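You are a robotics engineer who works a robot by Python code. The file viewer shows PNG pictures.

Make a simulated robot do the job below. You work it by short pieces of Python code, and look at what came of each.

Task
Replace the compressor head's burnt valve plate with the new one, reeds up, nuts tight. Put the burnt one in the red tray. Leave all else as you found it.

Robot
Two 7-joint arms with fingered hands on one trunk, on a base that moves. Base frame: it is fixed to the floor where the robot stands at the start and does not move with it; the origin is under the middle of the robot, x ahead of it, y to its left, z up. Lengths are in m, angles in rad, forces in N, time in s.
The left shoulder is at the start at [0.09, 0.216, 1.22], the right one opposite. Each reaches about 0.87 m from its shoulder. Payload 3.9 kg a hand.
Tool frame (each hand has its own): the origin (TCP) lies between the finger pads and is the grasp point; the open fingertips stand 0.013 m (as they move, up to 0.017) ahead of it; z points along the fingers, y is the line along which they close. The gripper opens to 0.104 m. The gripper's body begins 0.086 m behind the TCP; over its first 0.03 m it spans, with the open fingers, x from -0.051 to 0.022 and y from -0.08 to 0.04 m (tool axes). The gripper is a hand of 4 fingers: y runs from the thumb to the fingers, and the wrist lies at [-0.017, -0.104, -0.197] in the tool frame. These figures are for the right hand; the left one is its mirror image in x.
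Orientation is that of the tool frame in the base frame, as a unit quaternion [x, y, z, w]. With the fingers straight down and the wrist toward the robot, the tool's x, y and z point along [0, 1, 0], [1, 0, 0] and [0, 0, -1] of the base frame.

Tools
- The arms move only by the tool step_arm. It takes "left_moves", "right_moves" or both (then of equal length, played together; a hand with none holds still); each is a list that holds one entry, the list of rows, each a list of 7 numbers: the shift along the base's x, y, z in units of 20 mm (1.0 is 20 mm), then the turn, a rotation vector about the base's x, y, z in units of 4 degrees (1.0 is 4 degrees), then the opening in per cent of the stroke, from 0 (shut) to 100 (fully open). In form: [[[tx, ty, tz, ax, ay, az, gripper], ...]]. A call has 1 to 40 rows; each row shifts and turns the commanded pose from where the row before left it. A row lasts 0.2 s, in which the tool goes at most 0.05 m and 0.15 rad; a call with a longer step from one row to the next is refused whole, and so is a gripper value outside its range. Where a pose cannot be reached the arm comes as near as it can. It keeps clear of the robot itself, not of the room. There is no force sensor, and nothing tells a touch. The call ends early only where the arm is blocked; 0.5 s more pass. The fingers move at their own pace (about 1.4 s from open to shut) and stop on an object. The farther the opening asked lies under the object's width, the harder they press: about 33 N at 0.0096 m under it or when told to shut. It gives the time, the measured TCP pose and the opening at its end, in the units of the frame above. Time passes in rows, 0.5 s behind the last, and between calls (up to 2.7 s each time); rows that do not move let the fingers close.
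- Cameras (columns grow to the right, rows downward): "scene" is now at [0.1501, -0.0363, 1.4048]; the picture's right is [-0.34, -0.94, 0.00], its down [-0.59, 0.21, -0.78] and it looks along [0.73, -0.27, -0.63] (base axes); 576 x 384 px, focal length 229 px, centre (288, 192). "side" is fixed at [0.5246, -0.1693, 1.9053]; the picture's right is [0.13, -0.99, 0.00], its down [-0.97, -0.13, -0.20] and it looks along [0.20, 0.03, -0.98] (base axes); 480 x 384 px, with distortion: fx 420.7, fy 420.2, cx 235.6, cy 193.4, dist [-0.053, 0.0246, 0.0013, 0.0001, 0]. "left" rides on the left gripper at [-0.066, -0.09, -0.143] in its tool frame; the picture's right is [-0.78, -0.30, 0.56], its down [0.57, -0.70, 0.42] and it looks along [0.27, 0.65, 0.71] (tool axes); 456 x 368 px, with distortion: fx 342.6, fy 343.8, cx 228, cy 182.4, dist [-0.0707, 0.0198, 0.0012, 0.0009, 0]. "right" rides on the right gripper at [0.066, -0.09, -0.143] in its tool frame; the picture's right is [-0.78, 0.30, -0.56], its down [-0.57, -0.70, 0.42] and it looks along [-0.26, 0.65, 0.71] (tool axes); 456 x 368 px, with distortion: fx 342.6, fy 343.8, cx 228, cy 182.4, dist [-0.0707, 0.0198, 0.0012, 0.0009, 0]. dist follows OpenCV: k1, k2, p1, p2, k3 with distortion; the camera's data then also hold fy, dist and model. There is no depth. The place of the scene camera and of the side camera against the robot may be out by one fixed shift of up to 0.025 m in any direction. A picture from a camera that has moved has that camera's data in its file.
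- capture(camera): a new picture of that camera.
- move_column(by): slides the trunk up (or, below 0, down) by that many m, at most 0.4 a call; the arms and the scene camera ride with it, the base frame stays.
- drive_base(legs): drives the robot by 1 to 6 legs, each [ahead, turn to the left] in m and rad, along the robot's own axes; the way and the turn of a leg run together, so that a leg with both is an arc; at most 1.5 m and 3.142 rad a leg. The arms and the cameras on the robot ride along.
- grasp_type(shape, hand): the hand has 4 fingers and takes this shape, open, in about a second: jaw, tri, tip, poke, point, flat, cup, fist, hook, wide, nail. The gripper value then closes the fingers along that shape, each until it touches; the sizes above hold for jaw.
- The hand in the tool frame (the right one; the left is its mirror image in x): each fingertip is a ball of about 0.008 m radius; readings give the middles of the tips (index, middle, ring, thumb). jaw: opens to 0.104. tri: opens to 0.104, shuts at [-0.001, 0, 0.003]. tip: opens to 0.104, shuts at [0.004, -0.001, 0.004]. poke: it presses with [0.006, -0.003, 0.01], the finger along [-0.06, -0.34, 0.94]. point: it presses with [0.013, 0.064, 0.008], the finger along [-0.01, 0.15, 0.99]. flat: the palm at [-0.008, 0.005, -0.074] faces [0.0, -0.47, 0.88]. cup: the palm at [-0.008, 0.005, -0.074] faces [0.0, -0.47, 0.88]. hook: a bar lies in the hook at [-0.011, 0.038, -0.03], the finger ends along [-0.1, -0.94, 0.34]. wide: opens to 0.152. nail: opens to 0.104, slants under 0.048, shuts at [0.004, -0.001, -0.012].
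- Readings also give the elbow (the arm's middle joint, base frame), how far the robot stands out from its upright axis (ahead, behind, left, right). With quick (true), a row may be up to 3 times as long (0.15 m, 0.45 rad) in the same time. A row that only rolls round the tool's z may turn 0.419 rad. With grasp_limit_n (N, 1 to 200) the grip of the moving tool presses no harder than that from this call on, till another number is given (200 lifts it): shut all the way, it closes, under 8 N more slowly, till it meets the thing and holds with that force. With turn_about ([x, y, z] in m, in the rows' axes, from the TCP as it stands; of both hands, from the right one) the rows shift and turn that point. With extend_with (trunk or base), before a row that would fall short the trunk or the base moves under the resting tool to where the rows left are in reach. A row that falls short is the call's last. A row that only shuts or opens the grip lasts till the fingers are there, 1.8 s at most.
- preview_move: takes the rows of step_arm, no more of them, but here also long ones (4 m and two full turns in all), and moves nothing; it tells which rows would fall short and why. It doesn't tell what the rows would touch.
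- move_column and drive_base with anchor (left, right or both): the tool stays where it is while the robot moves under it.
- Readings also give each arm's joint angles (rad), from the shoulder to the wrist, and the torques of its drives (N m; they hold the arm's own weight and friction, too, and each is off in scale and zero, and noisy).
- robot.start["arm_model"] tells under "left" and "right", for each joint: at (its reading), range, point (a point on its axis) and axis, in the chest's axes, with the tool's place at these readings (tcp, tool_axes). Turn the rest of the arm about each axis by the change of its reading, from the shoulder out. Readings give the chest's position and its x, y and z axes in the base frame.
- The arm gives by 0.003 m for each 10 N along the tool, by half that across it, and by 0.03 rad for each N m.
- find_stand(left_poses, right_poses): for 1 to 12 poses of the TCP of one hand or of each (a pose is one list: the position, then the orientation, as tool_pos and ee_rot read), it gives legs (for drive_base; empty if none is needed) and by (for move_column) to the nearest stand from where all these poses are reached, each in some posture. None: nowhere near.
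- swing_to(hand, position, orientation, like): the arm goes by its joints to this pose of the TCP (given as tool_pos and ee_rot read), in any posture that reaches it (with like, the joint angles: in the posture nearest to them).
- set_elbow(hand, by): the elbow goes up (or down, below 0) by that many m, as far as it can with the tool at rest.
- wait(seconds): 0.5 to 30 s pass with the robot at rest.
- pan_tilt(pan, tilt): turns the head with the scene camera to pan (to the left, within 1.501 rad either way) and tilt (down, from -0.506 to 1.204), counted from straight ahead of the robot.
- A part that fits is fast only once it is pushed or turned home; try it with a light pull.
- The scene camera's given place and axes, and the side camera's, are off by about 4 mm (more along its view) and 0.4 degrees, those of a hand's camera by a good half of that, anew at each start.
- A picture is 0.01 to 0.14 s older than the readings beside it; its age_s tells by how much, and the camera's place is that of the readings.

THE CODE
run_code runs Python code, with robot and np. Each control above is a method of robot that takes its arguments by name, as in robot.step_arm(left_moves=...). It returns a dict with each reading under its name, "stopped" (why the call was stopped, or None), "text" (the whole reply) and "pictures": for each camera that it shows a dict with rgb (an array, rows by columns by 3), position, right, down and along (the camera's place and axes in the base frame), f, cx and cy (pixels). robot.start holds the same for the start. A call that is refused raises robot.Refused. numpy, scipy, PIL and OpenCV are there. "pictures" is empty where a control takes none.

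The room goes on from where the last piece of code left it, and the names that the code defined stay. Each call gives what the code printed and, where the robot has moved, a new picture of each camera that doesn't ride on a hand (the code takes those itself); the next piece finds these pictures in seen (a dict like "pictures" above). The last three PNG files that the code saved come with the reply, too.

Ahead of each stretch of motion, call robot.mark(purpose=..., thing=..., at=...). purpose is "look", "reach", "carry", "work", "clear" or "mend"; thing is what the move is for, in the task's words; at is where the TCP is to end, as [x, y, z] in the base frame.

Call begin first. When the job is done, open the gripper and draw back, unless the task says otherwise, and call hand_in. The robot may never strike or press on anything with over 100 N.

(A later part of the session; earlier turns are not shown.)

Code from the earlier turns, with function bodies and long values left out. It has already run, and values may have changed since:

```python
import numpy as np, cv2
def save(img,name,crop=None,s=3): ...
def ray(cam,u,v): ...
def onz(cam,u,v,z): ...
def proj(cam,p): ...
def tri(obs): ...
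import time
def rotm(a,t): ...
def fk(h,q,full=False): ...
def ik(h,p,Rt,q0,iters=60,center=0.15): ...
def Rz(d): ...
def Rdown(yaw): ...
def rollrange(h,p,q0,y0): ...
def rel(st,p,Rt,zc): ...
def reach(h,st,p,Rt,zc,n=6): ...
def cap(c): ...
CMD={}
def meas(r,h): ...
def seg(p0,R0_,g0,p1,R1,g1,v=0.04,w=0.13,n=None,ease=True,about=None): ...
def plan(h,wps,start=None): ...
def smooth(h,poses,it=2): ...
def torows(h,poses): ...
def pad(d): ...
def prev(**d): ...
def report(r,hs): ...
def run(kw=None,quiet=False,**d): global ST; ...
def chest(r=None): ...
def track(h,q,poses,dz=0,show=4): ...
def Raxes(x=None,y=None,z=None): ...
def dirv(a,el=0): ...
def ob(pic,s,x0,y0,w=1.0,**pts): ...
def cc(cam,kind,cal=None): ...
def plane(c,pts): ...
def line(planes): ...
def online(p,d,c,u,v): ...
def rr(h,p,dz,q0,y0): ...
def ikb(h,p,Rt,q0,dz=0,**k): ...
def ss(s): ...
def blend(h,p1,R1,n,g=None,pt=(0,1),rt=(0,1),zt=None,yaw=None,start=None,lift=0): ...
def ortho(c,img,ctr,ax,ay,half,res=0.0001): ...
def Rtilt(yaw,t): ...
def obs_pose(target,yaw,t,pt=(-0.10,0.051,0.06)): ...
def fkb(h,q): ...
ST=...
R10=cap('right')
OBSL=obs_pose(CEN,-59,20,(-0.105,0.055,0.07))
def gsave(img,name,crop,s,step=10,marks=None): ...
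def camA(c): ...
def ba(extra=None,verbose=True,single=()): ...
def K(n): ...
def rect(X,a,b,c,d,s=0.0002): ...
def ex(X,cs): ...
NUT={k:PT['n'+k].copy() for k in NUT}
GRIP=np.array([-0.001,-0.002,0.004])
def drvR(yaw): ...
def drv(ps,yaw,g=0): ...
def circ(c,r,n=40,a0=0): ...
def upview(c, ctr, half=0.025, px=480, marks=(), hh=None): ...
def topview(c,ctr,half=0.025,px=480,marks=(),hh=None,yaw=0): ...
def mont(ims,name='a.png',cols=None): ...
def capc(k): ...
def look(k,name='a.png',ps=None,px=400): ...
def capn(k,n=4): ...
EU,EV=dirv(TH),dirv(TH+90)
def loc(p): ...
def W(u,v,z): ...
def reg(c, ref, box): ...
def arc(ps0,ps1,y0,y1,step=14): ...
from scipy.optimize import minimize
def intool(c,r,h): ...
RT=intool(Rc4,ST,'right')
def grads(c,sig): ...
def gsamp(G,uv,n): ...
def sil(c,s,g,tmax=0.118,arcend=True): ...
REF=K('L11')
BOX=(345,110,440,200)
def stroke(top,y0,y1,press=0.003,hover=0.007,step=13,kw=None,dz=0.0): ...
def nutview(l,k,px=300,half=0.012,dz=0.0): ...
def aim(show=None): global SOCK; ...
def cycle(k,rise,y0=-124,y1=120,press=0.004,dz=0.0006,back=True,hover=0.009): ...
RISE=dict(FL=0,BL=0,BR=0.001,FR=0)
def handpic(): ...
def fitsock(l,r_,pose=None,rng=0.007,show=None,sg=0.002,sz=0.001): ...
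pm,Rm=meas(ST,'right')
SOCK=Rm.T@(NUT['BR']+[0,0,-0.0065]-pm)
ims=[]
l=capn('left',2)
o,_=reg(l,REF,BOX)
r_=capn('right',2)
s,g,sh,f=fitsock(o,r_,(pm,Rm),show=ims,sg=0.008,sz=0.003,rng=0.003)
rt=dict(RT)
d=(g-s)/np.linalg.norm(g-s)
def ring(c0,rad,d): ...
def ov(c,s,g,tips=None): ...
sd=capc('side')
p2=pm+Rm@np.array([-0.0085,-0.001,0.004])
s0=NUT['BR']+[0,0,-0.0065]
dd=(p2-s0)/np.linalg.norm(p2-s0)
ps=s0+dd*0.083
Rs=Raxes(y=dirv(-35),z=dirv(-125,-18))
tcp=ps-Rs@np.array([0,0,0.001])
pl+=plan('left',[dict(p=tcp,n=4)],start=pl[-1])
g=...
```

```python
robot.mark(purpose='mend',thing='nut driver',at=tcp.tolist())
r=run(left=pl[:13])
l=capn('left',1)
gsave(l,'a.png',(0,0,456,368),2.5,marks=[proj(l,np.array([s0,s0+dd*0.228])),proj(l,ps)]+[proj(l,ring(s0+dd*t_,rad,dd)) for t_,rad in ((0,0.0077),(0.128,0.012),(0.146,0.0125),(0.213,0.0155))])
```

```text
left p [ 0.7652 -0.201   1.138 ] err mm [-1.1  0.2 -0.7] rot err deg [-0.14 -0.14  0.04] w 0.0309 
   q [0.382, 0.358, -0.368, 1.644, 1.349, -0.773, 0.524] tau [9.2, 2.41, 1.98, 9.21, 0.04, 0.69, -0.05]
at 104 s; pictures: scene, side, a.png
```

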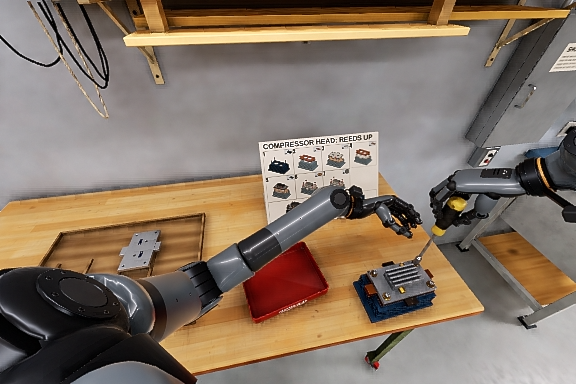

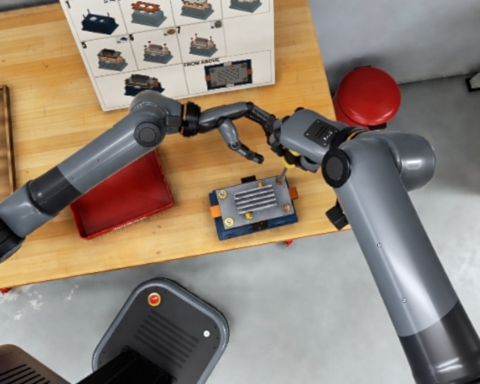

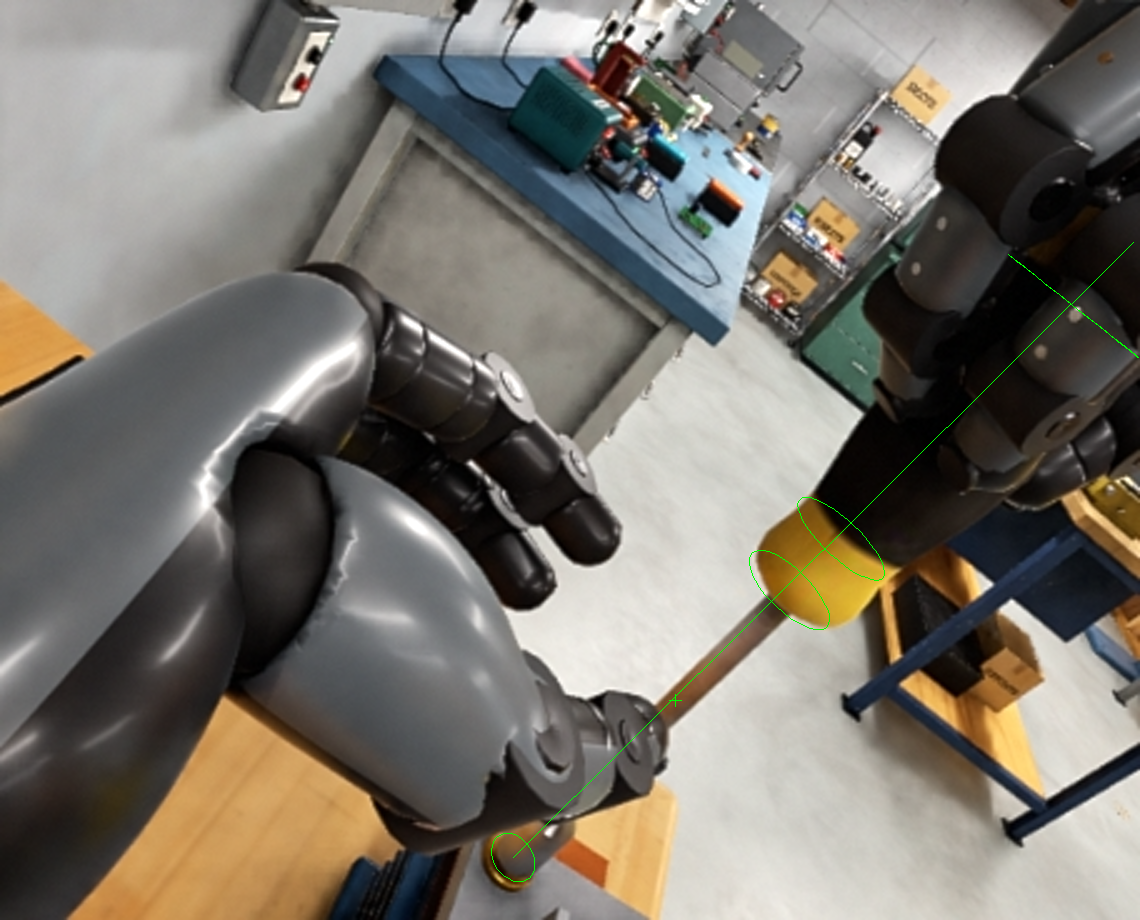

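```python
tcp=tcp-0.001*Rs[:,1]
r=run(dict(grasp_limit_n=10),left=plan('left',[dict(p=tcp,n=4),dict(g=0,n=1)]));print(r['left_fingertips'])
```

```text
left p [ 0.7375 -0.2388  1.1181] err mm [-0.7  0.8 -0.1] rot err deg [-0.01 -0.18  0.01] w 0.0032 
   q [0.38, 0.276, -0.45, 1.609, 1.25, -0.696, 0.546] tau [9.51, 0.94, 1.58, 9.14, 0.02, 0.51, -0.11]
[[-0.0078, 0.009, 0.0043], [0.0104, 0.0102, 0.0033], [0.0297, 0.0037, 0.0007], [0.0003, -0.0094, 0.0035]]
at 107 s; pictures: scene, side
```

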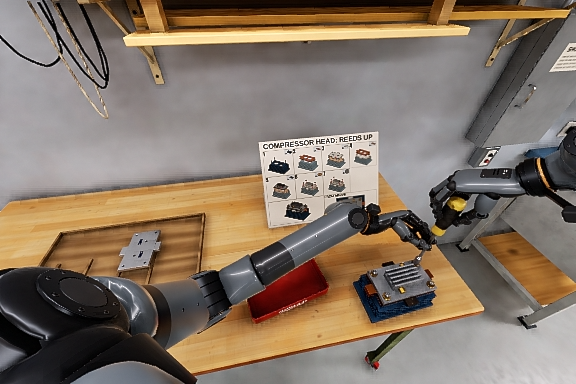

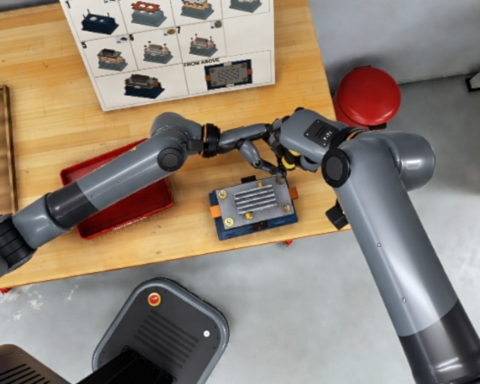

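```python
l=capn('left',1);r_=capn('right',1)
mont([cv2.resize(l['rgb'][100:368,150:456],None,fx=2,fy=2,interpolation=cv2.INTER_CUBIC),cv2.resize(r_['rgb'][200:368,60:240],None,fx=3.2,fy=3.2,interpolation=cv2.INTER_CUBIC)])
```

```text
at 107 s; pictures: a.png
```

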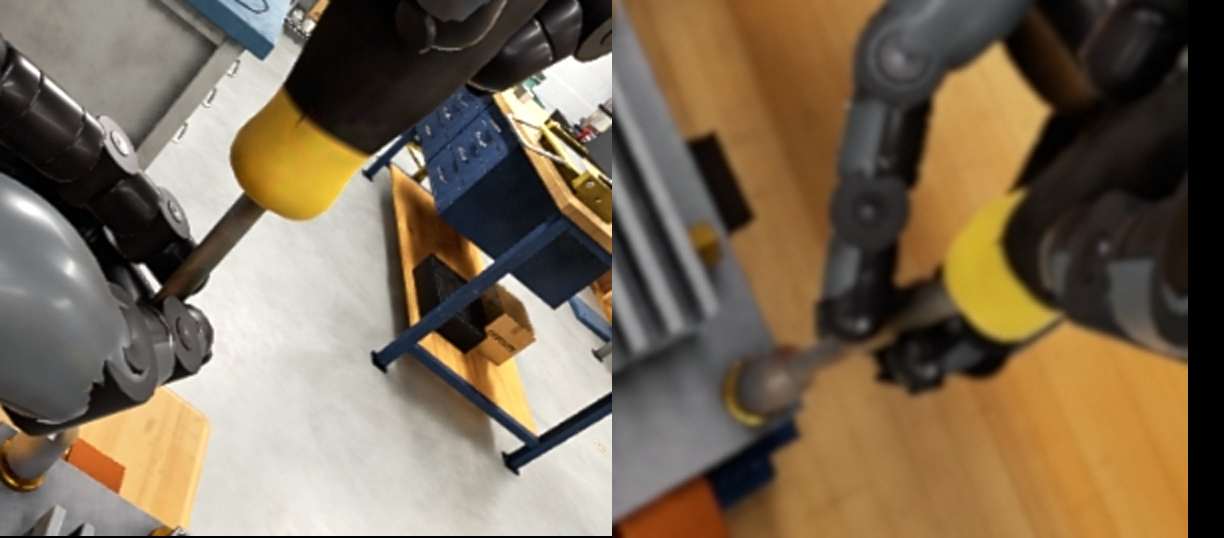

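```python
p2=pm+Rm@np.array([-0.0065,-0.001,0.004]);dd=(p2-s0)/np.linalg.norm(p2-s0)
Rg=Raxes(y=dirv(56),z=-dd);gp2=s0+dd*0.165-Rg@np.array([-0.001,-0.001,0])
pr=plan('right',[dict(g=42,n=1),dict(p=gp2,R=Rg,n=5)])
r=run(dict(grasp_limit_n=25),right=pr);print(r['right_fingertips'])
l=capn('left',1);r_=capn('right',1);c=cap('scene')
pm2,Rm2=meas(ST,'right')
mont([cv2.resize(l['rgb'][0:268,200:456],None,fx=2,fy=2,interpolation=cv2.INTER_CUBIC),ov(r_,Rm2.T@(s0-pm2),Rm2.T@(s0+dd*0.16-pm2)),cv2.resize(c['rgb'][160:270,410:520],None,fx=4,fy=4,interpolation=cv2.INTER_CUBIC)])
print(Rm2.T@(s0-pm2),Rm2.T@(s0+dd*0.16-pm2))
```

```text
right p [ 0.7419 -0.2385  1.1978] err mm [ 1.4  1.1 -2.1] rot err deg [ 0.01  0.07 -0.09] w 0.0431 
   q [1.628, 0.991, -1.588, 1.573, 2.258, -0.866, -0.742] tau [22.11, 6.08, 8.07, -2.16, -0.46, 0.76, 0.12]
[[0.0082, 0.0297, 0.0045], [-0.0112, 0.0308, 0.0037], [-0.0305, -0.0069, -0.0545], [0.0003, -0.0296, 0.0029]]
[-0.0006 -0.0027  0.1629] [-0.0004 -0.0027  0.0029]
at 110 s; pictures: scene, side, a.png
```

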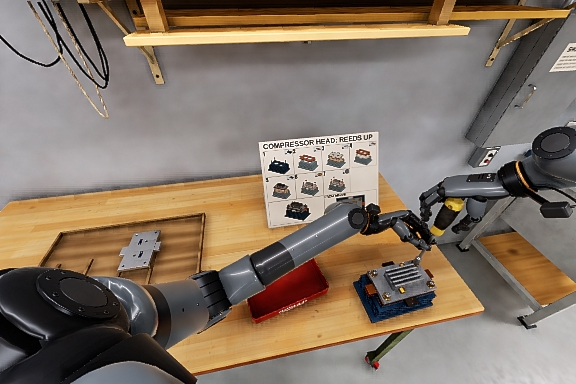

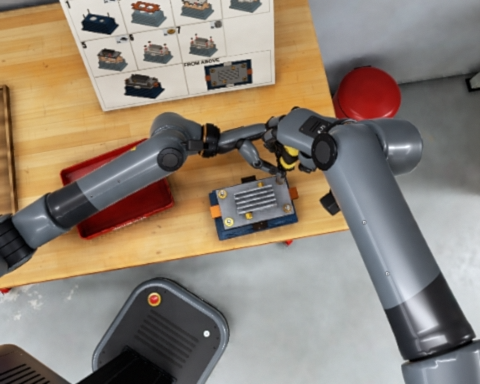

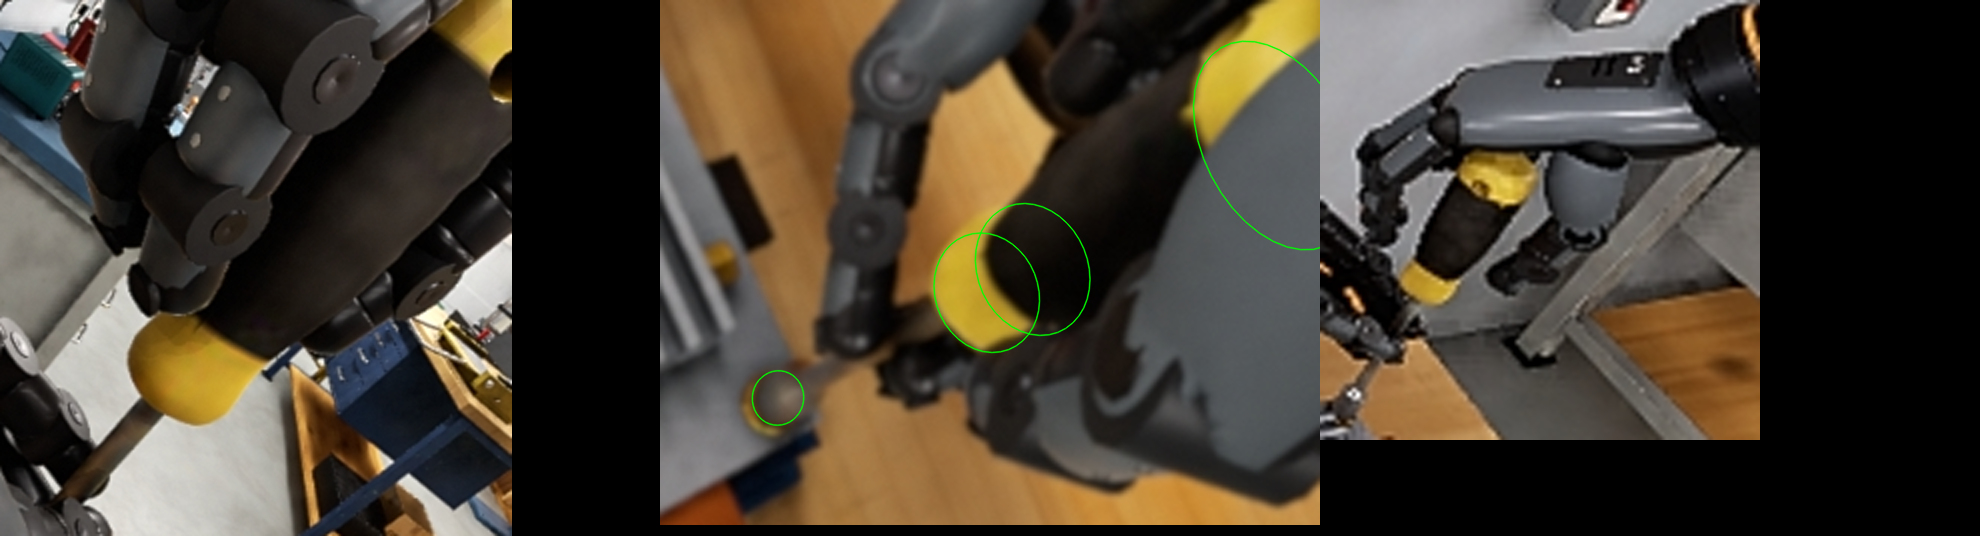

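```python
r=run(dict(grasp_limit_n=200),right=plan('right',[dict(g=13,n=1)]));print(r['right_fingertips'])
r_=capn('right',1);c=cap('scene');pm2,Rm2=meas(ST,'right')
mont([ov(r_,Rm2.T@(s0-pm2),Rm2.T@(s0+dd*0.16-pm2)),cv2.resize(c['rgb'][160:270,410:520],None,fx=4.5,fy=4.5,interpolation=cv2.INTER_CUBIC)])
```

```text
right p [ 0.7418 -0.2381  1.198 ] err mm [ 1.3  1.5 -1.9] rot err deg [ 0.09 -0.07 -0.1 ] w 0.0214 
   q [1.63, 0.993, -1.588, 1.576, 2.257, -0.864, -0.74] tau [23.82, 5.64, 9.22, -1.99, -0.2, 1.18, 0.2]
[[0.0075, 0.0186, 0.004], [-0.0116, 0.019, 0.0035], [-0.0295, -0.0057, -0.064], [-0.0002, -0.0183, 0.0025]]
at 111 s; pictures: scene, side, a.png
```

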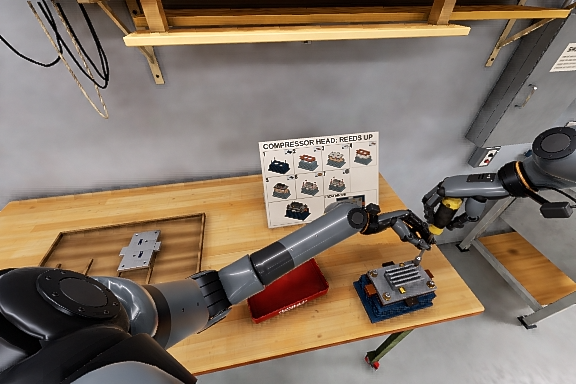

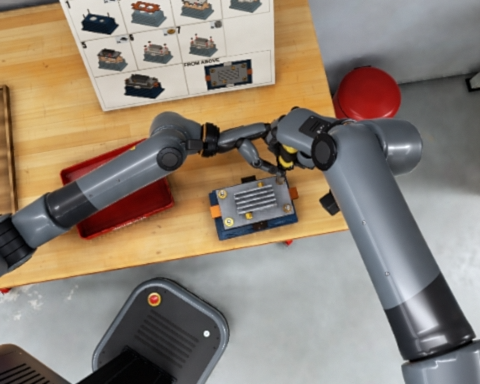

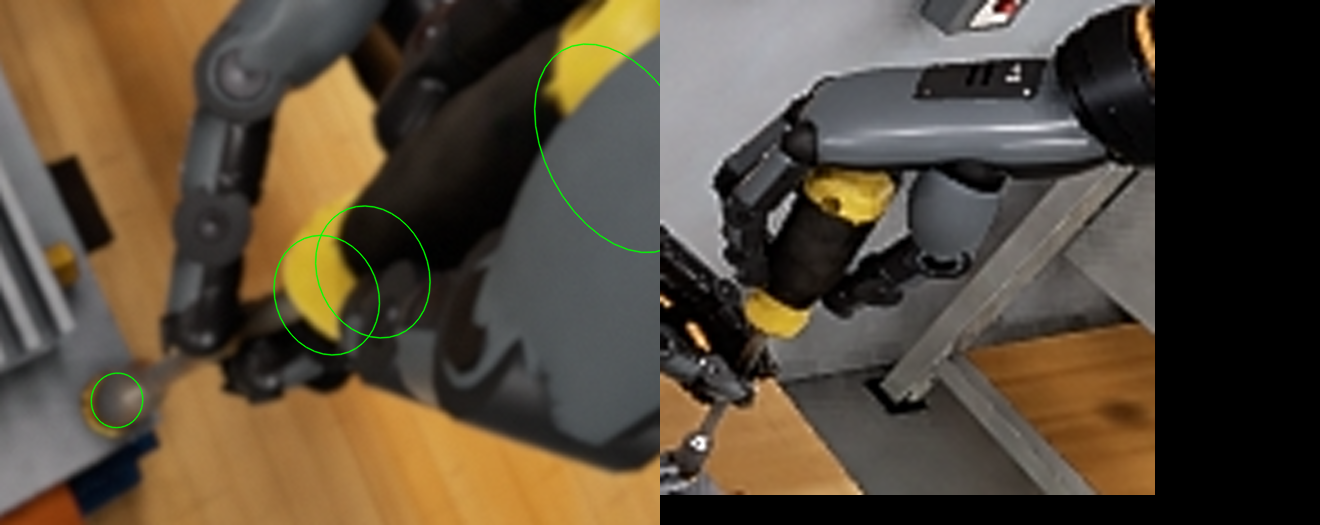

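```python
robot.mark(purpose='clear',thing='nut driver',at=OBSL[0].tolist())
pl=plan('left',[dict(g=25,n=1),dict(d=-0.05*Rs[:,2]+[0,0,0.005],n=3)]);pl+=blend('left',OBSL[0],OBSL[1],13,start=pl[-1],lift=0.01,g=20)
r=run(dict(grasp_limit_n=200),left=pl)
SOCK=CMD['right'][1].T@(s0-CMD['right'][0]);GRIP=np.array([0.0,0.001,0.004]);print(SOCK)
robot.mark(purpose='work',thing='nut',at=CMD['right'][0].tolist())
RISE['BR']=0.0030;top=NUT['BR']+[0,0,RISE['BR']]
p,Rm_,_=drv(s0+[0,0,0.002],56)
def drv(ps,yaw,g=None): Rm=drvR(yaw);return (np.array(ps)-Rm@SOCK,Rm,GR_ if g is None else g)
GR_=13
pr=plan('right',[dict(p=p,R=Rm_,n=2,about=SOCK)])+arc(s0+[0,0,0.002],s0+[0,0,0.004],56,120,13)
r=run(right=pr)
pr=[drv(top+[0,0,z],120) for z in (-0.002,0.003,0.010)]+arc(top+[0,0,0.010],top+[0,0,0.010],120,-124,18)
r=run(right=pr);print(r['right_fingertips'])
ims=[];o=aim(ims);mont(ims+[nutview(o,'BR',dz=0.003),nutview(REF,'BR',dz=0.003)])
```

```text
left p [ 0.737  -0.0724  1.086 ] err mm [-0.2  0.6  0.2] rot err deg [-0.22  0.1  -0.06] w 0.0205 
   q [0.108, 0.682, -0.609, 2.157, 0.33, -0.81, 0.351] tau [6.32, 3.72, 2.92, 8.0, -0.68, 0.71, 0.0]
[-0.001 -0.001  0.165]
right p [ 0.7357 -0.2392  1.2039] err mm [ 0.4  1.5 -0.1] rot err deg [ 0.28 -0.24  0.13] w 0.0211 
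   q [1.559, 0.564, -1.361, 0.911, 2.307, -1.737, -1.829] tau [25.87, 6.75, 6.22, -0.71, 0.14, -0.35, 0.16]
right p [ 0.7357 -0.2371  1.2179] err mm [ 0.4  1.9 -1.6] rot err deg [-0.04 -0.09  0.28] w 0.0208 
   q [1.953, 0.436, -1.92, 1.333, 1.934, -1.747, 2.81] tau [22.17, 7.35, 4.94, -5.28, -1.56, -1.07, 0.11]
[[0.0084, 0.0176, 0.0027], [-0.0105, 0.0178, 0.0031], [-0.0305, -0.0044, -0.0646], [-0.0012, -0.0184, 0.0016]]
sock [  0.2  -4.6 164.2] grip [0. 1. 4.] sh [ 0.4 -0.2] -24.3
at 124 s; pictures: scene, side, a.png
```

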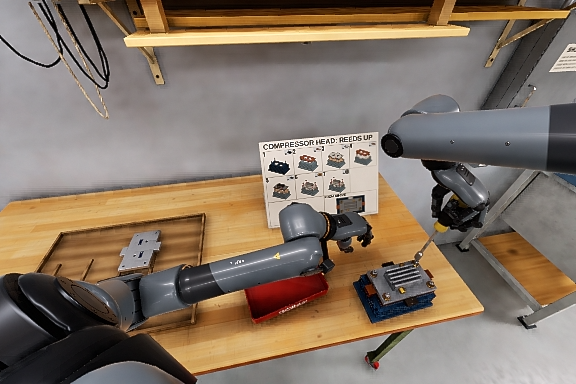

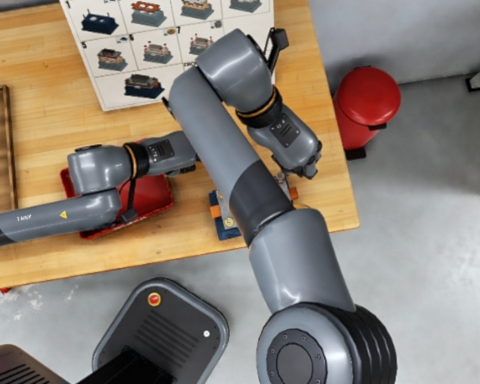

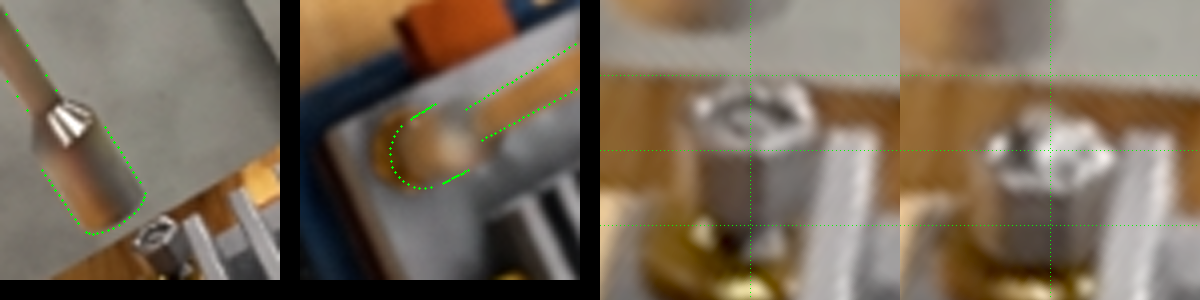

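```python
RISE['BR']=0.0034;ims=[];ims2=[]
for i in range(3):
    l=cycle('BR',RISE['BR'],hover=0.010);RISE['BR']+=0.00067
    ims2.append(nutview(reg(l,REF,BOX)[0],'BR',dz=0.003))
    if ST['stopped']: break
    o=aim();ims.append(nutview(o,'BR',dz=0.003));print(ST['right_width'],ST['right_fingertips'])
mont(ims2+ims,cols=3)
```

```text
end err [ 1.3 -0.1  0.1] tau [23.03, 5.05, 4.94, -0.43, -0.12, -0.23, 0.09] None
sock [ -1.1  -5.3 165.2] grip [-0.1  1.   4. ] sh [0.1 0.1] -24.3
0.0209 [[0.008, 0.0167, 0.0031], [-0.0105, 0.0178, 0.0031], [-0.0305, -0.0044, -0.0646], [-0.0002, -0.0178, 0.0026]]
  end err [0.5 2.1 0. ] tau [22.38, 5.19, 4.5, -0.69, -0.31, -0.2, 0.06] None
sock [  0.7  -7.1 164.9] grip [0.3 0.6 4. ] sh [-0.1 -0.1] -23.9
0.0205 [[0.008, 0.0167, 0.0031], [-0.0105, 0.0178, 0.0031], [-0.0305, -0.0044, -0.0646], [-0.0002, -0.0178, 0.0026]]
  end err [1.1 2.4 0.1] tau [22.18, 5.08, 4.55, -0.42, -0.28, -0.27, 0.03] None
sock [ -2.8  -4.8 164.4] grip [-1.6  1.4  4. ] sh [ 0.  -0.1] -22.9
0.0212 [[0.0081, 0.0121, 0.0026], [-0.0114, 0.0186, 0.0029], [-0.0305, -0.0044, -0.0646], [-0.0001, -0.0166, 0.0013]]
at 153 s; pictures: scene, side, a.png
```

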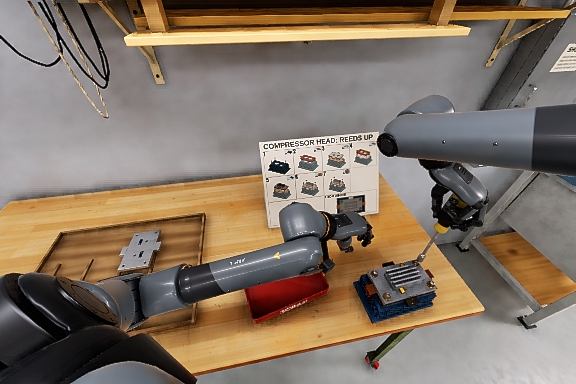

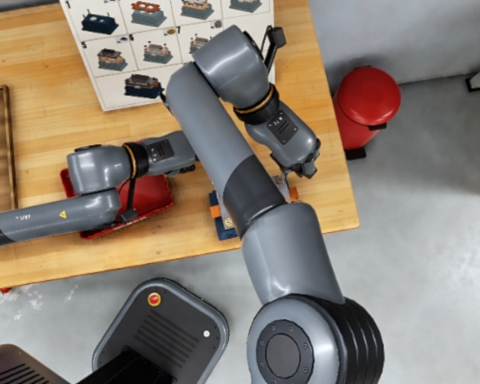

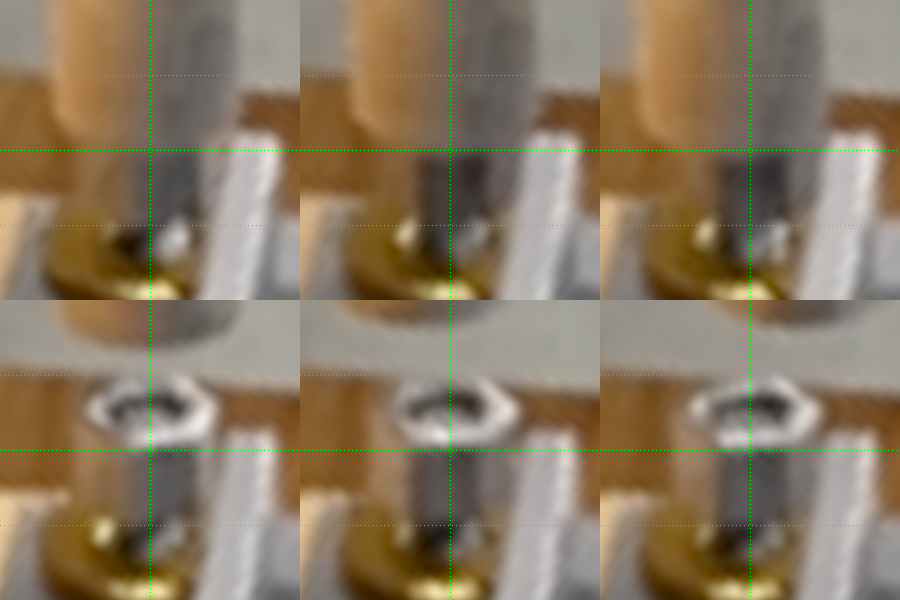

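```python
r_=capn('right',2);c=cap('scene');l=capn('left',2);o,_=reg(l,REF,BOX);ims=[]
s,g,sh,f=fitsock(o,r_,show=ims,sg=0.008,sz=0.001,rng=0.004);print(s,g,sh,f)
mont([ov(r_,s,g),cv2.resize(c['rgb'][160:270,410:520],None,fx=4.5,fy=4.5,interpolation=cv2.INTER_CUBIC)])
```

```text
[-0.0025 -0.0042  0.1643] [-0.0037  0.0021  0.004 ] [0.0005 0.0001 0.    ] -23.421853189286136
at 153 s; pictures: a.png
```

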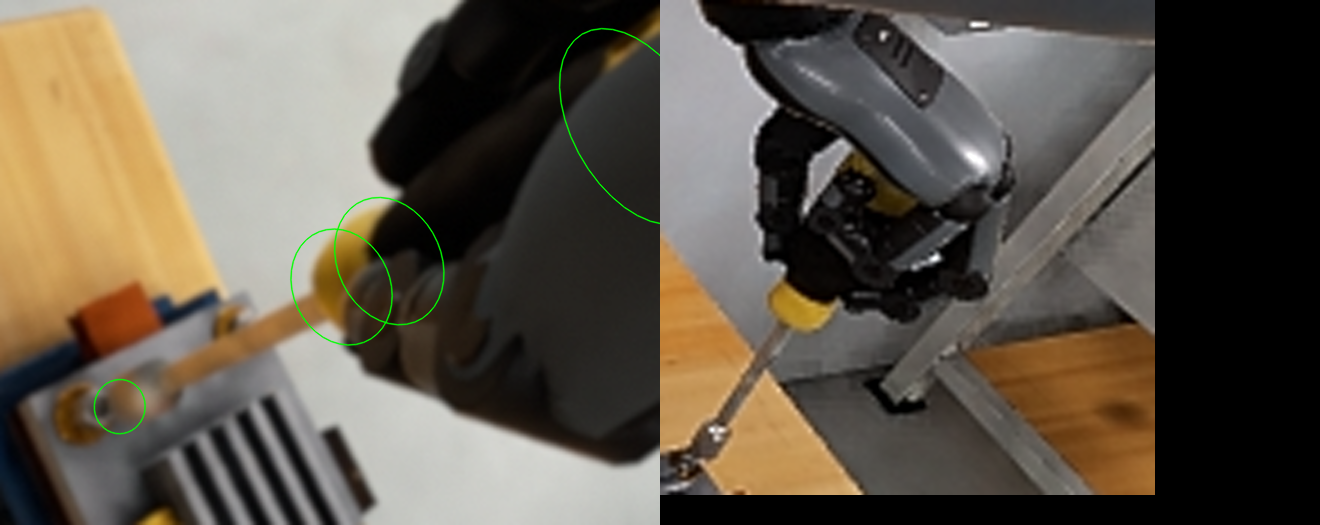

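```python
SOCK=np.array([-0.0025,-0.0042,0.1645]);GRIP=np.array([-0.0060,0.0015,0.004]);RISE['BR']=0.004
p,Rm_,g=drv(NUT['FR']+[0,0,0.008],-124)
robot.mark(purpose='reach',thing='nut',at=p.tolist())
r=run(dict(grasp_limit_n=16),right=blend('right',p,Rm_,5,zt=(0.4,1)));print(r['right_fingertips'])
ims=[];o=aim(ims);mont(ims+[nutview(o,'FR',dz=0.003)])
```

```text
right p [ 0.6867 -0.2625  1.2119] err mm [ 1.9  0.7 -2.1] rot err deg [-0.26  0.01  0.15] w 0.0206 
   q [2.028, 0.571, -2.012, 1.578, 1.981, -1.677, 2.852] tau [21.19, 7.68, 5.28, -5.0, -1.25, -1.19, 0.08]
[[0.0089, 0.0129, 0.0022], [-0.0114, 0.0186, 0.0029], [-0.0305, -0.0044, -0.0646], [-0.0009, -0.0173, 0.0031]]
sock [ -3.2  -0.3 164.3] grip [-5.9  1.9  4. ] sh [ 0. -0.] -21.7
at 154 s; pictures: scene, side, a.png
```

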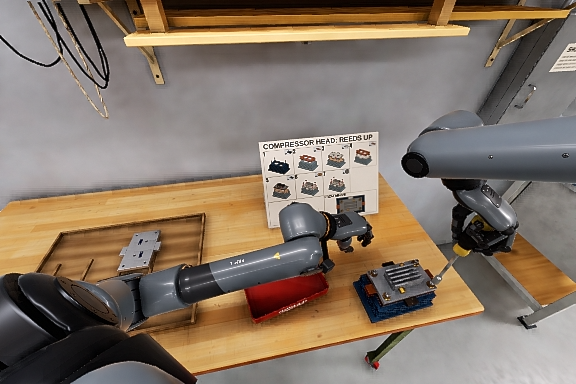

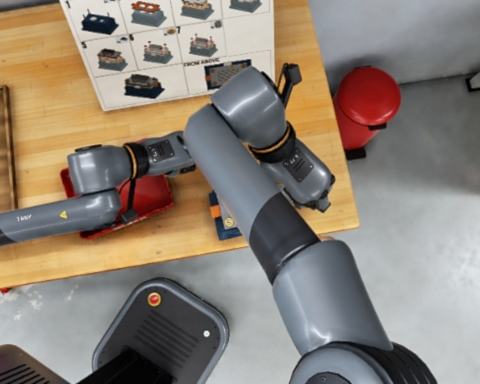

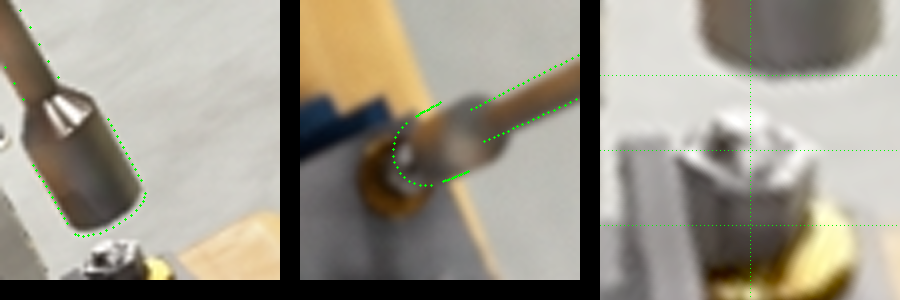

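```python
def sil(c,s,g,tmax=0.118,arcend=True,shoulder=False):
    d=(g-s)/np.linalg.norm(g-s);w=s-c['position'];e=np.cross(d,w);e/=np.linalg.norm(e);f=np.cross(e,d);f*=-np.sign(f@w)
    t=np.r_[np.linspace(0.002,0.017,12),np.linspace(0.032,tmax,24)];rad=np.where(t<0.02,0.0075,0.0034)
    Pp=[s+t[:,None]*d+sg*rad[:,None]*e for sg in (-1,1)];T=[np.tile(d,(len(t),1))]*2
    a=np.linspace(0.25,np.pi-0.25,20);Pp.append(s+0.0073*(np.cos(a)[:,None]*e+np.sin(a)[:,None]*f));T.append(-np.sin(a)[:,None]*e+np.cos(a)[:,None]*f)
    if shoulder:
        a=-np.r_[np.linspace(0.25,1.0,10),np.linspace(np.pi-1.0,np.pi-0.25,10)];Pp.append(s+0.0185*d+0.0075*(np.cos(a)[:,None]*e+np.sin(a)[:,None]*f));T.append(-np.sin(a)[:,None]*e+np.cos(a)[:,None]*f)
    else:
        k=np.linspace(0.15,0.85,5)[:,None]
        for sg in (-1,1):
            a0=s+0.0185*d+sg*0.0075*e;a1=s+0.0255*d+sg*0.0034*e;Pp.append(a0+(a1-a0)*k);T.append(np.tile(a1-a0,(5,1))*100)
    Pp=np.vstack(Pp);T=np.vstack(T);uv=proj(c,Pp);tt=proj(c,Pp+T*1e-4)-uv;tt/=np.linalg.norm(tt,axis=1)[:,None]
    return uv,np.c_[-tt[:,1],tt[:,0]]
BIAS=np.array([0.0011,0.0012,-0.001])
def fitsock(l,r_,pose=None,rng=0.007,show=None,sg=0.003,sz=0.0015,sb=0.0012):
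    p,Rm=pose or (CMD['right'][0]+BIAS,CMD['right'][1]);rt=dict(RT);rt['rgb']=r_['rgb'];GL=grads(l,0.8);GR=grads(r_,0.9)
    def sc(x):
        s=np.array([x[0],x[1],SOCK[2]+x[4]]);g=GRIP+[x[2],x[3],0];sh=np.r_[x[5],x[6],0]
        a=np.minimum(gsamp(GL,*sil(l,p+Rm@s+sh,p+Rm@g+sh,0.11)),14).mean();b=np.minimum(gsamp(GR,*sil(rt,s,g,0.085,shoulder=True)),7).mean()
        return -(a+2.5*b)+0.2*((x[2]**2+x[3]**2)/sg**2+x[4]**2/sz**2+(x[5]**2+x[6]**2)/sb**2)
    gs=np.arange(-rng,rng+1e-9,0.001);cand=sorted([(sc([SOCK[0]+a,SOCK[1]+b,0,0,0,0,0]),a,b) for a in gs for b in gs])[:3]
    def mn(x0):
        o=minimize(lambda y:sc(y*1e-3),x0,method='Nelder-Mead',options=dict(initial_simplex=np.vstack([x0,x0+np.eye(7)*1.0]),xatol=0.05,fatol=1e-3,maxfev=600));return o
    best=min([mn(np.array([SOCK[0]+a,SOCK[1]+b,0,0,0,0,0])*1e3) for _,a,b in cand],key=lambda o:o.fun);best=mn(best.x)
    x=best.x*1e-3;s=np.array([x[0],x[1],SOCK[2]+x[4]]);g=GRIP+[x[2],x[3],0];sh=np.r_[x[5],x[6],0]
    if show is not None:
        for c,uv in ((l,sil(l,p+Rm@s+sh,p+Rm@g+sh)[0]),(rt,sil(rt,s,g,0.085,shoulder=True)[0])):
            u,v=uv[0].astype(int);x0=int(np.clip(u-35,0,456-70));y0=int(np.clip(v-45,0,368-70))
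            a=cv2.resize(c['rgb'][y0:y0+70,x0:x0+70],None,fx=4,fy=4,interpolation=cv2.INTER_CUBIC).copy()
            for q in uv: cv2.circle(a,(int((q[0]-x0)*4),int((q[1]-y0)*4)),1,(0,255,0),-1)
            show.append(a)
    return s,g,sh,best.fun
ims=[];l=capn('left',2);r_=capn('right',2);o,_=reg(l,REF,BOX)
t=time.time();res=fitsock(o,r_,show=ims);print([np.round(np.array(a)*1e3,1) for a in res[:3]],res[3],time.time()-t)
mont(ims+[ov(r_,res[0],res[1])[:400,:500]])
```

```text
[array([ -5.1,   0.8, 162.7]), array([-5.9,  1.8,  4. ]), array([ 1.2, -0. ,  0. ])] -26.94022269419017 2.477722406387329
at 154 s; pictures: a.png
```

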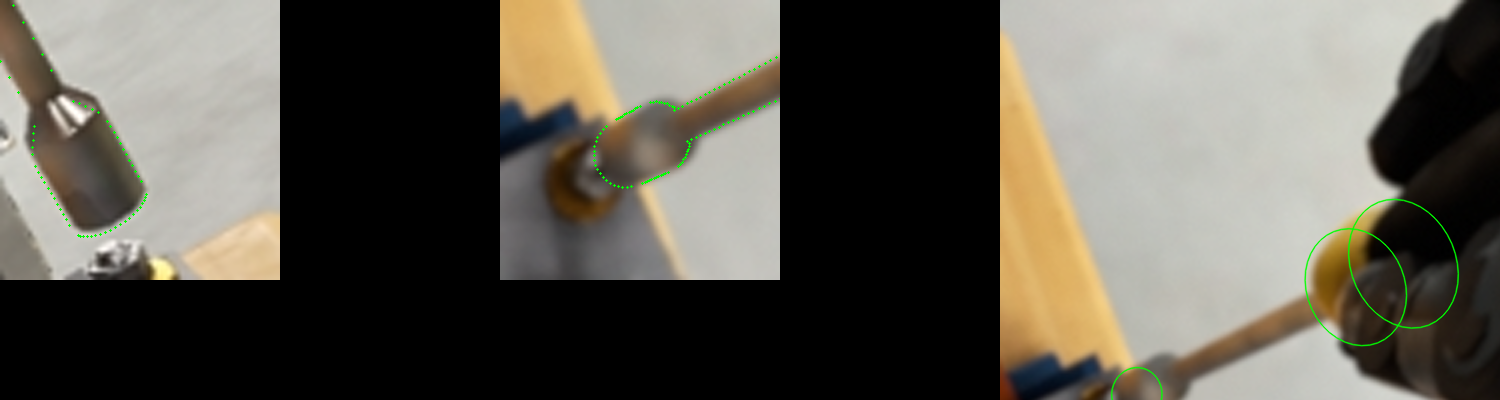

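```python
DIM=dict(L=0.0205,Lc=0.027,r=0.0075,rs=0.0034)
def sil(c,s,g,tmax=0.118,arcend=True,shoulder=False):
    L_,Lc_,r0,rs=DIM['L'],DIM['Lc'],DIM['r'],DIM['rs']
    d=(g-s)/np.linalg.norm(g-s);w=s-c['position'];e=np.cross(d,w);e/=np.linalg.norm(e);f=np.cross(e,d);f*=-np.sign(f@w)
    t=np.r_[np.linspace(0.002,0.018,12),np.linspace(0.034,tmax,24)];rad=np.where(t<0.02,r0,rs)
    Pp=[s+t[:,None]*d+sg*rad[:,None]*e for sg in (-1,1)];T=[np.tile(d,(len(t),1))]*2
    a=np.linspace(0.25,np.pi-0.25,20);Pp.append(s+(r0-0.0002)*(np.cos(a)[:,None]*e+np.sin(a)[:,None]*f));T.append(-np.sin(a)[:,None]*e+np.cos(a)[:,None]*f)
    if shoulder:
        a=-np.r_[np.linspace(0.25,1.0,10),np.linspace(np.pi-1.0,np.pi-0.25,10)];Pp.append(s+L_*d+r0*(np.cos(a)[:,None]*e+np.sin(a)[:,None]*f));T.append(-np.sin(a)[:,None]*e+np.cos(a)[:,None]*f)
    else:
        k=np.linspace(0.15,0.85,6)[:,None]
        for sg in (-1,1):
            a0=s+L_*d+sg*r0*e;a1=s+Lc_*d+sg*rs*e;Pp.append(a0+(a1-a0)*k);T.append(np.tile(a1-a0,(6,1))*100)
    Pp=np.vstack(Pp);T=np.vstack(T);uv=proj(c,Pp);tt=proj(c,Pp+T*1e-4)-uv;tt/=np.linalg.norm(tt,axis=1)[:,None]
    return uv,np.c_[-tt[:,1],tt[:,0]]
GL=grads(o,0.7);p0=CMD['right'][0]+BIAS+CMD['right'][1]@res[0]+res[2];g0=CMD['right'][0]+BIAS+CMD['right'][1]@res[1]+res[2]
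def f_(y):
    DIM.update(L=y[3]*1e-3,Lc=y[4]*1e-3,r=y[5]*1e-3,rs=y[6]*1e-3)
    return -gsamp(GL,*sil(o,p0+y[0]*1e-3*EU+[0,0,y[1]*1e-3],g0+y[2]*1e-3*EU,0.11)).mean()
x0=np.array([0,1,0,20.5,27,7.5,3.4]);q_=minimize(f_,x0,method='Nelder-Mead',options=dict(initial_simplex=np.vstack([x0,x0+np.eye(7)*0.6]),maxfev=1500));f_(q_.x);print(q_.x,q_.fun,DIM)
SOCK=np.array([-0.005,0.0008,0.1625]);pose=(CMD['right'][0]+BIAS,CMD['right'][1])
ims=[];res=fitsock(o,r_,show=ims,rng=0.003);print([np.round(np.array(a)*1e3,1) for a in res[:3]],res[3]);mont(ims)
```

```text
[-0.4794  0.8551  0.0181 22.0563 27.7583  7.1801  3.3365] -43.01674270028539 {'L': np.float64(0.022056268321039085), 'Lc': np.float64(0.027758345245819795), 'r': np.float64(0.007180067549007517), 'rs': np.float64(0.003336521584830961)}
[array([ -4.8,   0.9, 162.5]), array([-6. ,  1.5,  4. ]), array([0., 0., 0.])] -27.3400430674297
at 154 s; pictures: a.png
```

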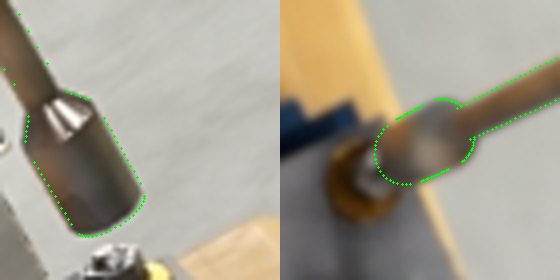

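```python
SOCK=res[0].copy();GRIP=res[1].copy()
def drv(ps,yaw,g=None): Rm=drvR(yaw);return (np.array(ps)-Rm@SOCK-BIAS,Rm,GR_ if g is None else g)
LOG=[]
def aim(show=None):
    global SOCK,GRIP
    l=capn('left',2);r_=capn('right',2);o,_=reg(l,REF,BOX);s,g,sh,f=fitsock(o,r_,show=show,rng=0.006)
    pm,_=meas(ST,'right');ft=np.array(ST['right_fingertips'])*1e3
    print('sock',np.round(s*1e3,1),'grip',np.round(g[:2]*1e3,1),'sh',np.round(sh[:2]*1e3,1),round(f,1),'err',np.round((pm-CMD['right'][0])*1e3,1),'tips y',ft[[0,1,3],1],'w',ST['right_width'])
    SOCK=np.array([s[0],s[1],SOCK[2]+0.6*(s[2]-SOCK[2])]);GRIP=GRIP+0.5*(g-GRIP);LOG.append((o,r_,SOCK.copy()));return o
robot.mark(purpose='work',thing='nut',at=drv(NUT['FR']+[0,0,-0.004],-124)[0].tolist())
l=cycle('FR',0,press=0.004,hover=0.008);RISE['FR']=0.0006
ims=[nutview(reg(l,REF,BOX)[0],'FR',dz=0.003)];o=aim(ims);mont(ims+[nutview(o,'FR',dz=0.003),nutview(REF,'FR',dz=0.003)])
```

```text
end err [ 1.2  1.8 -2.8] tau [22.8, 5.62, 7.56, -1.67, -0.12, -0.32, 0.11] None
sock [  1.7  -4.1 164.8] grip [-4.8  2. ] sh [-0.   0.7] -22.5 err [ 1.5  0.7 -5.2] tips y [ 12.   18.9 -14.4] w 0.0177
at 164 s; pictures: scene, side, a.png
```

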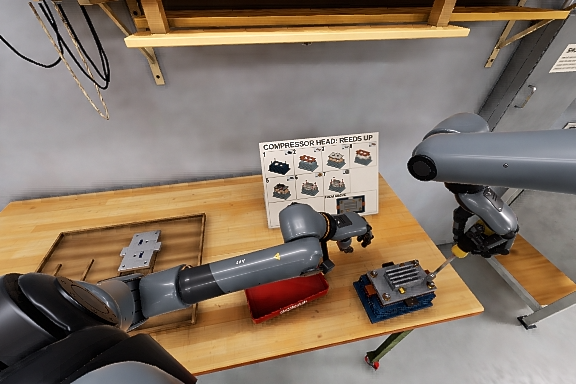

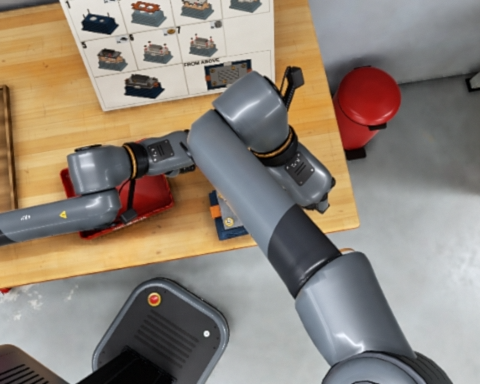

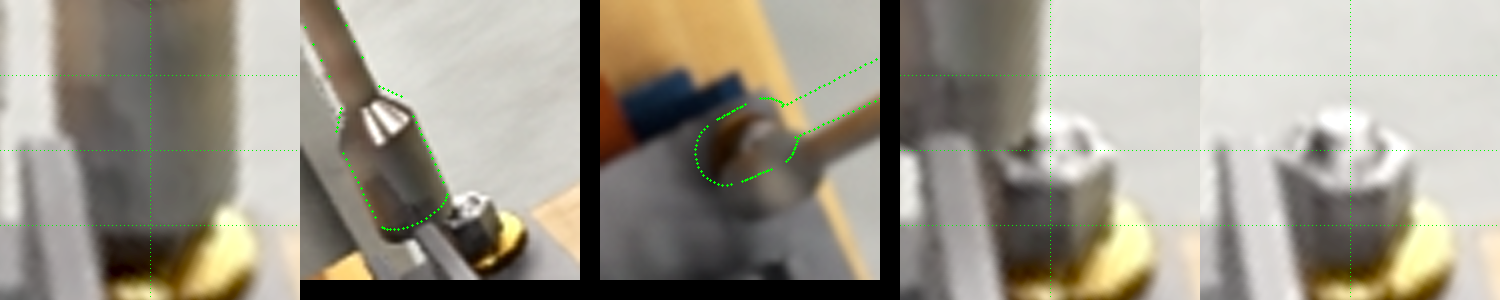

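```python
print(ST['text'])
o,r_,_=LOG[-1];pm,Rm=meas(ST,'right');SOCK=np.array([-0.004,-0.008,0.163]);ims=[]
res=fitsock(o,r_,(pm,Rm),show=ims,rng=0.010,sg=0.006,sz=0.003);print([np.round(np.array(a)*1e3,1) for a in res[:3]],res[3]);mont(ims,'b.png')
c=cap('scene');mont([ov(r_,res[0],res[1]),cv2.resize(c['rgb'][190:300,420:530],None,fx=4.5,fy=4.5,interpolation=cv2.INTER_CUBIC)])
```

```text
clock: 163.8
left_tool_pos: [0.7366, -0.0728, 1.0867]
left_ee_rot: [0.949, 0.264, 0.045, 0.17]
left_width: 0.0205
left_shape: jaw
left_fingertips: [[-0.0084, 0.0173, 0.0047], [0.0106, 0.0178, 0.0033], [0.0311, 0.0174, 0.0003], [-0.0006, -0.0191, 0.0024]]
left_joint angles: [0.106, 0.682, -0.613, 2.152, 0.328, -0.805, 0.351]
left_joint torques: [5.77, 2.92, 2.73, 8.27, -0.73, 0.84, -0.02]
left_elbow: [0.4969, 0.3763, 1.178]
right_tool_pos: [0.685, -0.2638, 1.2079]
right_ee_rot: [0.956, -0.294, -0.003, 0.001]
right_width: 0.0177
right_shape: tri
right_fingertips: [[0.0077, 0.012, 0.0017], [-0.0108, 0.0189, 0.0035], [-0.0305, -0.0044, -0.0646], [-0.0005, -0.0144, 0.0017]]
right_joint angles: [1.934, 0.646, -1.895, 1.623, 1.878, -1.726, 2.908]
right_joint torques: [21.17, 6.45, 6.1, -4.36, -1.4, -1.32, 0.05]
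right_elbow: [0.4356, -0.3062, 1.5443]
right joints allow a turn about the tool's z of: [0.698, -2.443]
trunk travel left (down, up): [-0.859, 0.081]
robot x, y, heading: [0.223, 0.0734, -0.43]
stands out: [0.667, 0.244, 0.469, 0.328]
chest position: [0.221, 0.0763, 1.4067]
chest axes: [[0.9087, -0.4174, -0.0001], [0.4174, 0.9087, -0.0005], [0.0003, 0.0004, 1.0]]
head pan, tilt: [0.548, 0.749]
[array([ -5.3, -10.3, 161.3]), array([-5.1, -0.9,  4. ]), array([-0.1, -0.4,  0. ])] -26.49780775926898
at 164 s; pictures: b.png, a.png
```

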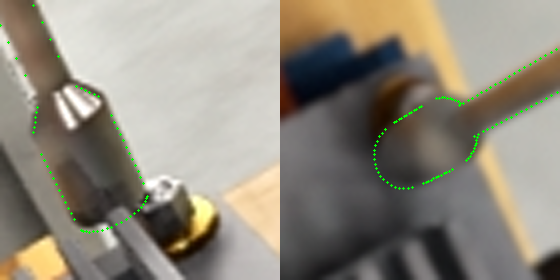

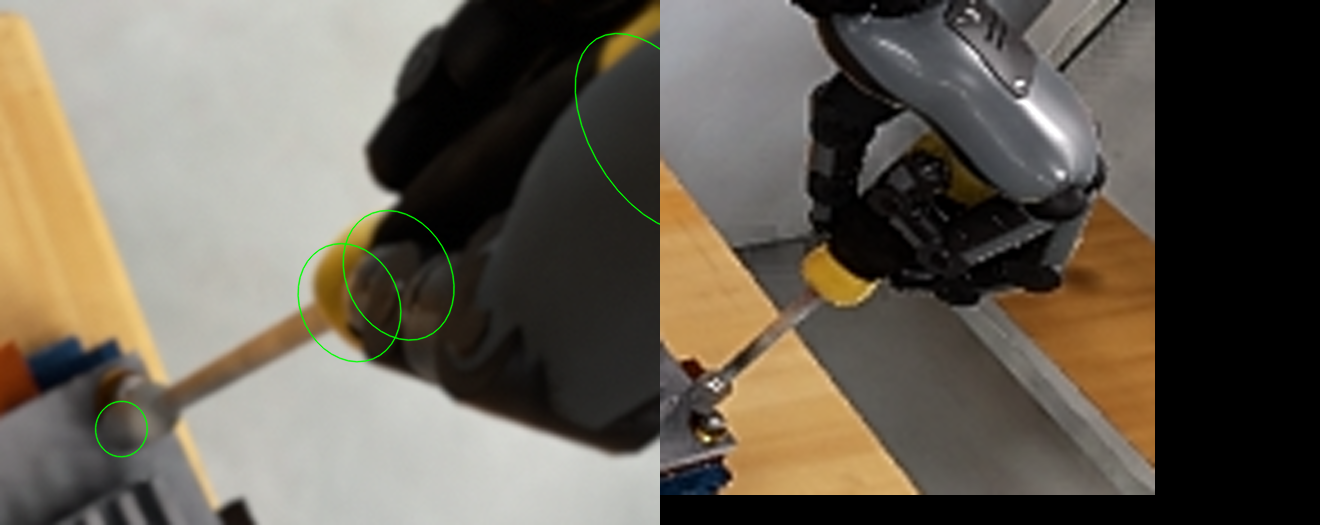

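```python
def aim(show=None,rng=0.010):
    global SOCK,GRIP,BIAS
    l=capn('left',2);r_=capn('right',2);o,_=reg(l,REF,BOX);pm,Rm=meas(ST,'right')
    s,g,sh,f=fitsock(o,r_,(pm,Rm),show=show,rng=rng,sz=0.002,sb=0.001)
    ft=np.array(ST['right_fingertips'])*1e3
    SOCK=s.copy();GRIP=GRIP+0.4*(g-GRIP);BIAS=pm+Rm@s+sh-CMD['right'][0]-CMD['right'][1]@s
    print('sock',np.round(s*1e3,1),'grip',np.round(g[:2]*1e3,1),'sh',np.round(sh[:2]*1e3,1),round(f,1),'bias',np.round(BIAS*1e3,1),'tips y',ft[[0,1,3],1],'w',ST['right_width'])
    LOG.append((o,r_,SOCK.copy(),f));return o
def cycle(k,rise,y0=-124,y1=120,press=0.004,dz=0.0006,back=True,hover=0.011,kw=None,step=13):
    top=NUT[k]+[0,0,rise]
    p,Rm,g=drv(top+[0,0,0.005],y0)
    dn=plan('right',[dict(p=p,R=Rm,g=g,about=SOCK,n=2 if np.linalg.norm(p+Rm@SOCK-CMD['right'][0]-CMD['right'][1]@SOCK)<0.012 else 3)])+[drv(top+[0,0,z],y0) for z in (0.002,-0.001,-press)]
    tu=arc(top+[0,0,-press],top+[0,0,-press+dz],y0,y1,step)
    up=[drv(top+[0,0,z],y1) for z in (0.0,0.006,hover)]
    r=run(kw,right=dn+tu,quiet=True);p,Rm=meas(r,'right');ft=np.array(r['right_fingertips'])*1e3
    print('  end err',np.round((p-CMD['right'][0]-BIAS)*1e3,1),'tau',r['right_joint torques'],'tips y',ft[[0,1,3],1],r['stopped'])
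    l=capn('left',1)
    if r['stopped'] or back is None: return l
    r=run(right=up+(arc(top+[0,0,hover],top+[0,0,hover],y1,y0,18) if back else []),quiet=True)
    return l
SOCK=res[0].copy();GRIP=np.array([-0.006,0.001,0.004]);aim(rng=0.003)
l=cycle('FR',RISE['FR'],kw=dict(grasp_limit_n=25));RISE['FR']+=0.00067
ims=[nutview(reg(l,REF,BOX)[0],'FR',dz=0.003)];o=aim(ims);mont(ims+[nutview(o,'FR',dz=0.003),nutview(REF,'FR',dz=0.003)])
```

```text
sock [ -5.5 -10.3 161.1] grip [-5.6  0.4] sh [ 0.1 -0.1] -26.5 bias [ 1.9  0.4 -5.2] tips y [ 12.   18.9 -14.4] w 0.0177
  end err [-0.7  2.9  3.6] tau [21.11, 4.6, 6.01, -1.21, -0.13, 0.05, 0.03] tips y [ 12.   18.3 -14.4] None
sock [-10.4  -8.9 160.9] grip [-5.9  1.3] sh [-0. -0.] -26.9 bias [ 1.3  1.  -4.8] tips y [ 12.   18.3 -15.6] w 0.0159
at 174 s; pictures: scene, side, a.png
```

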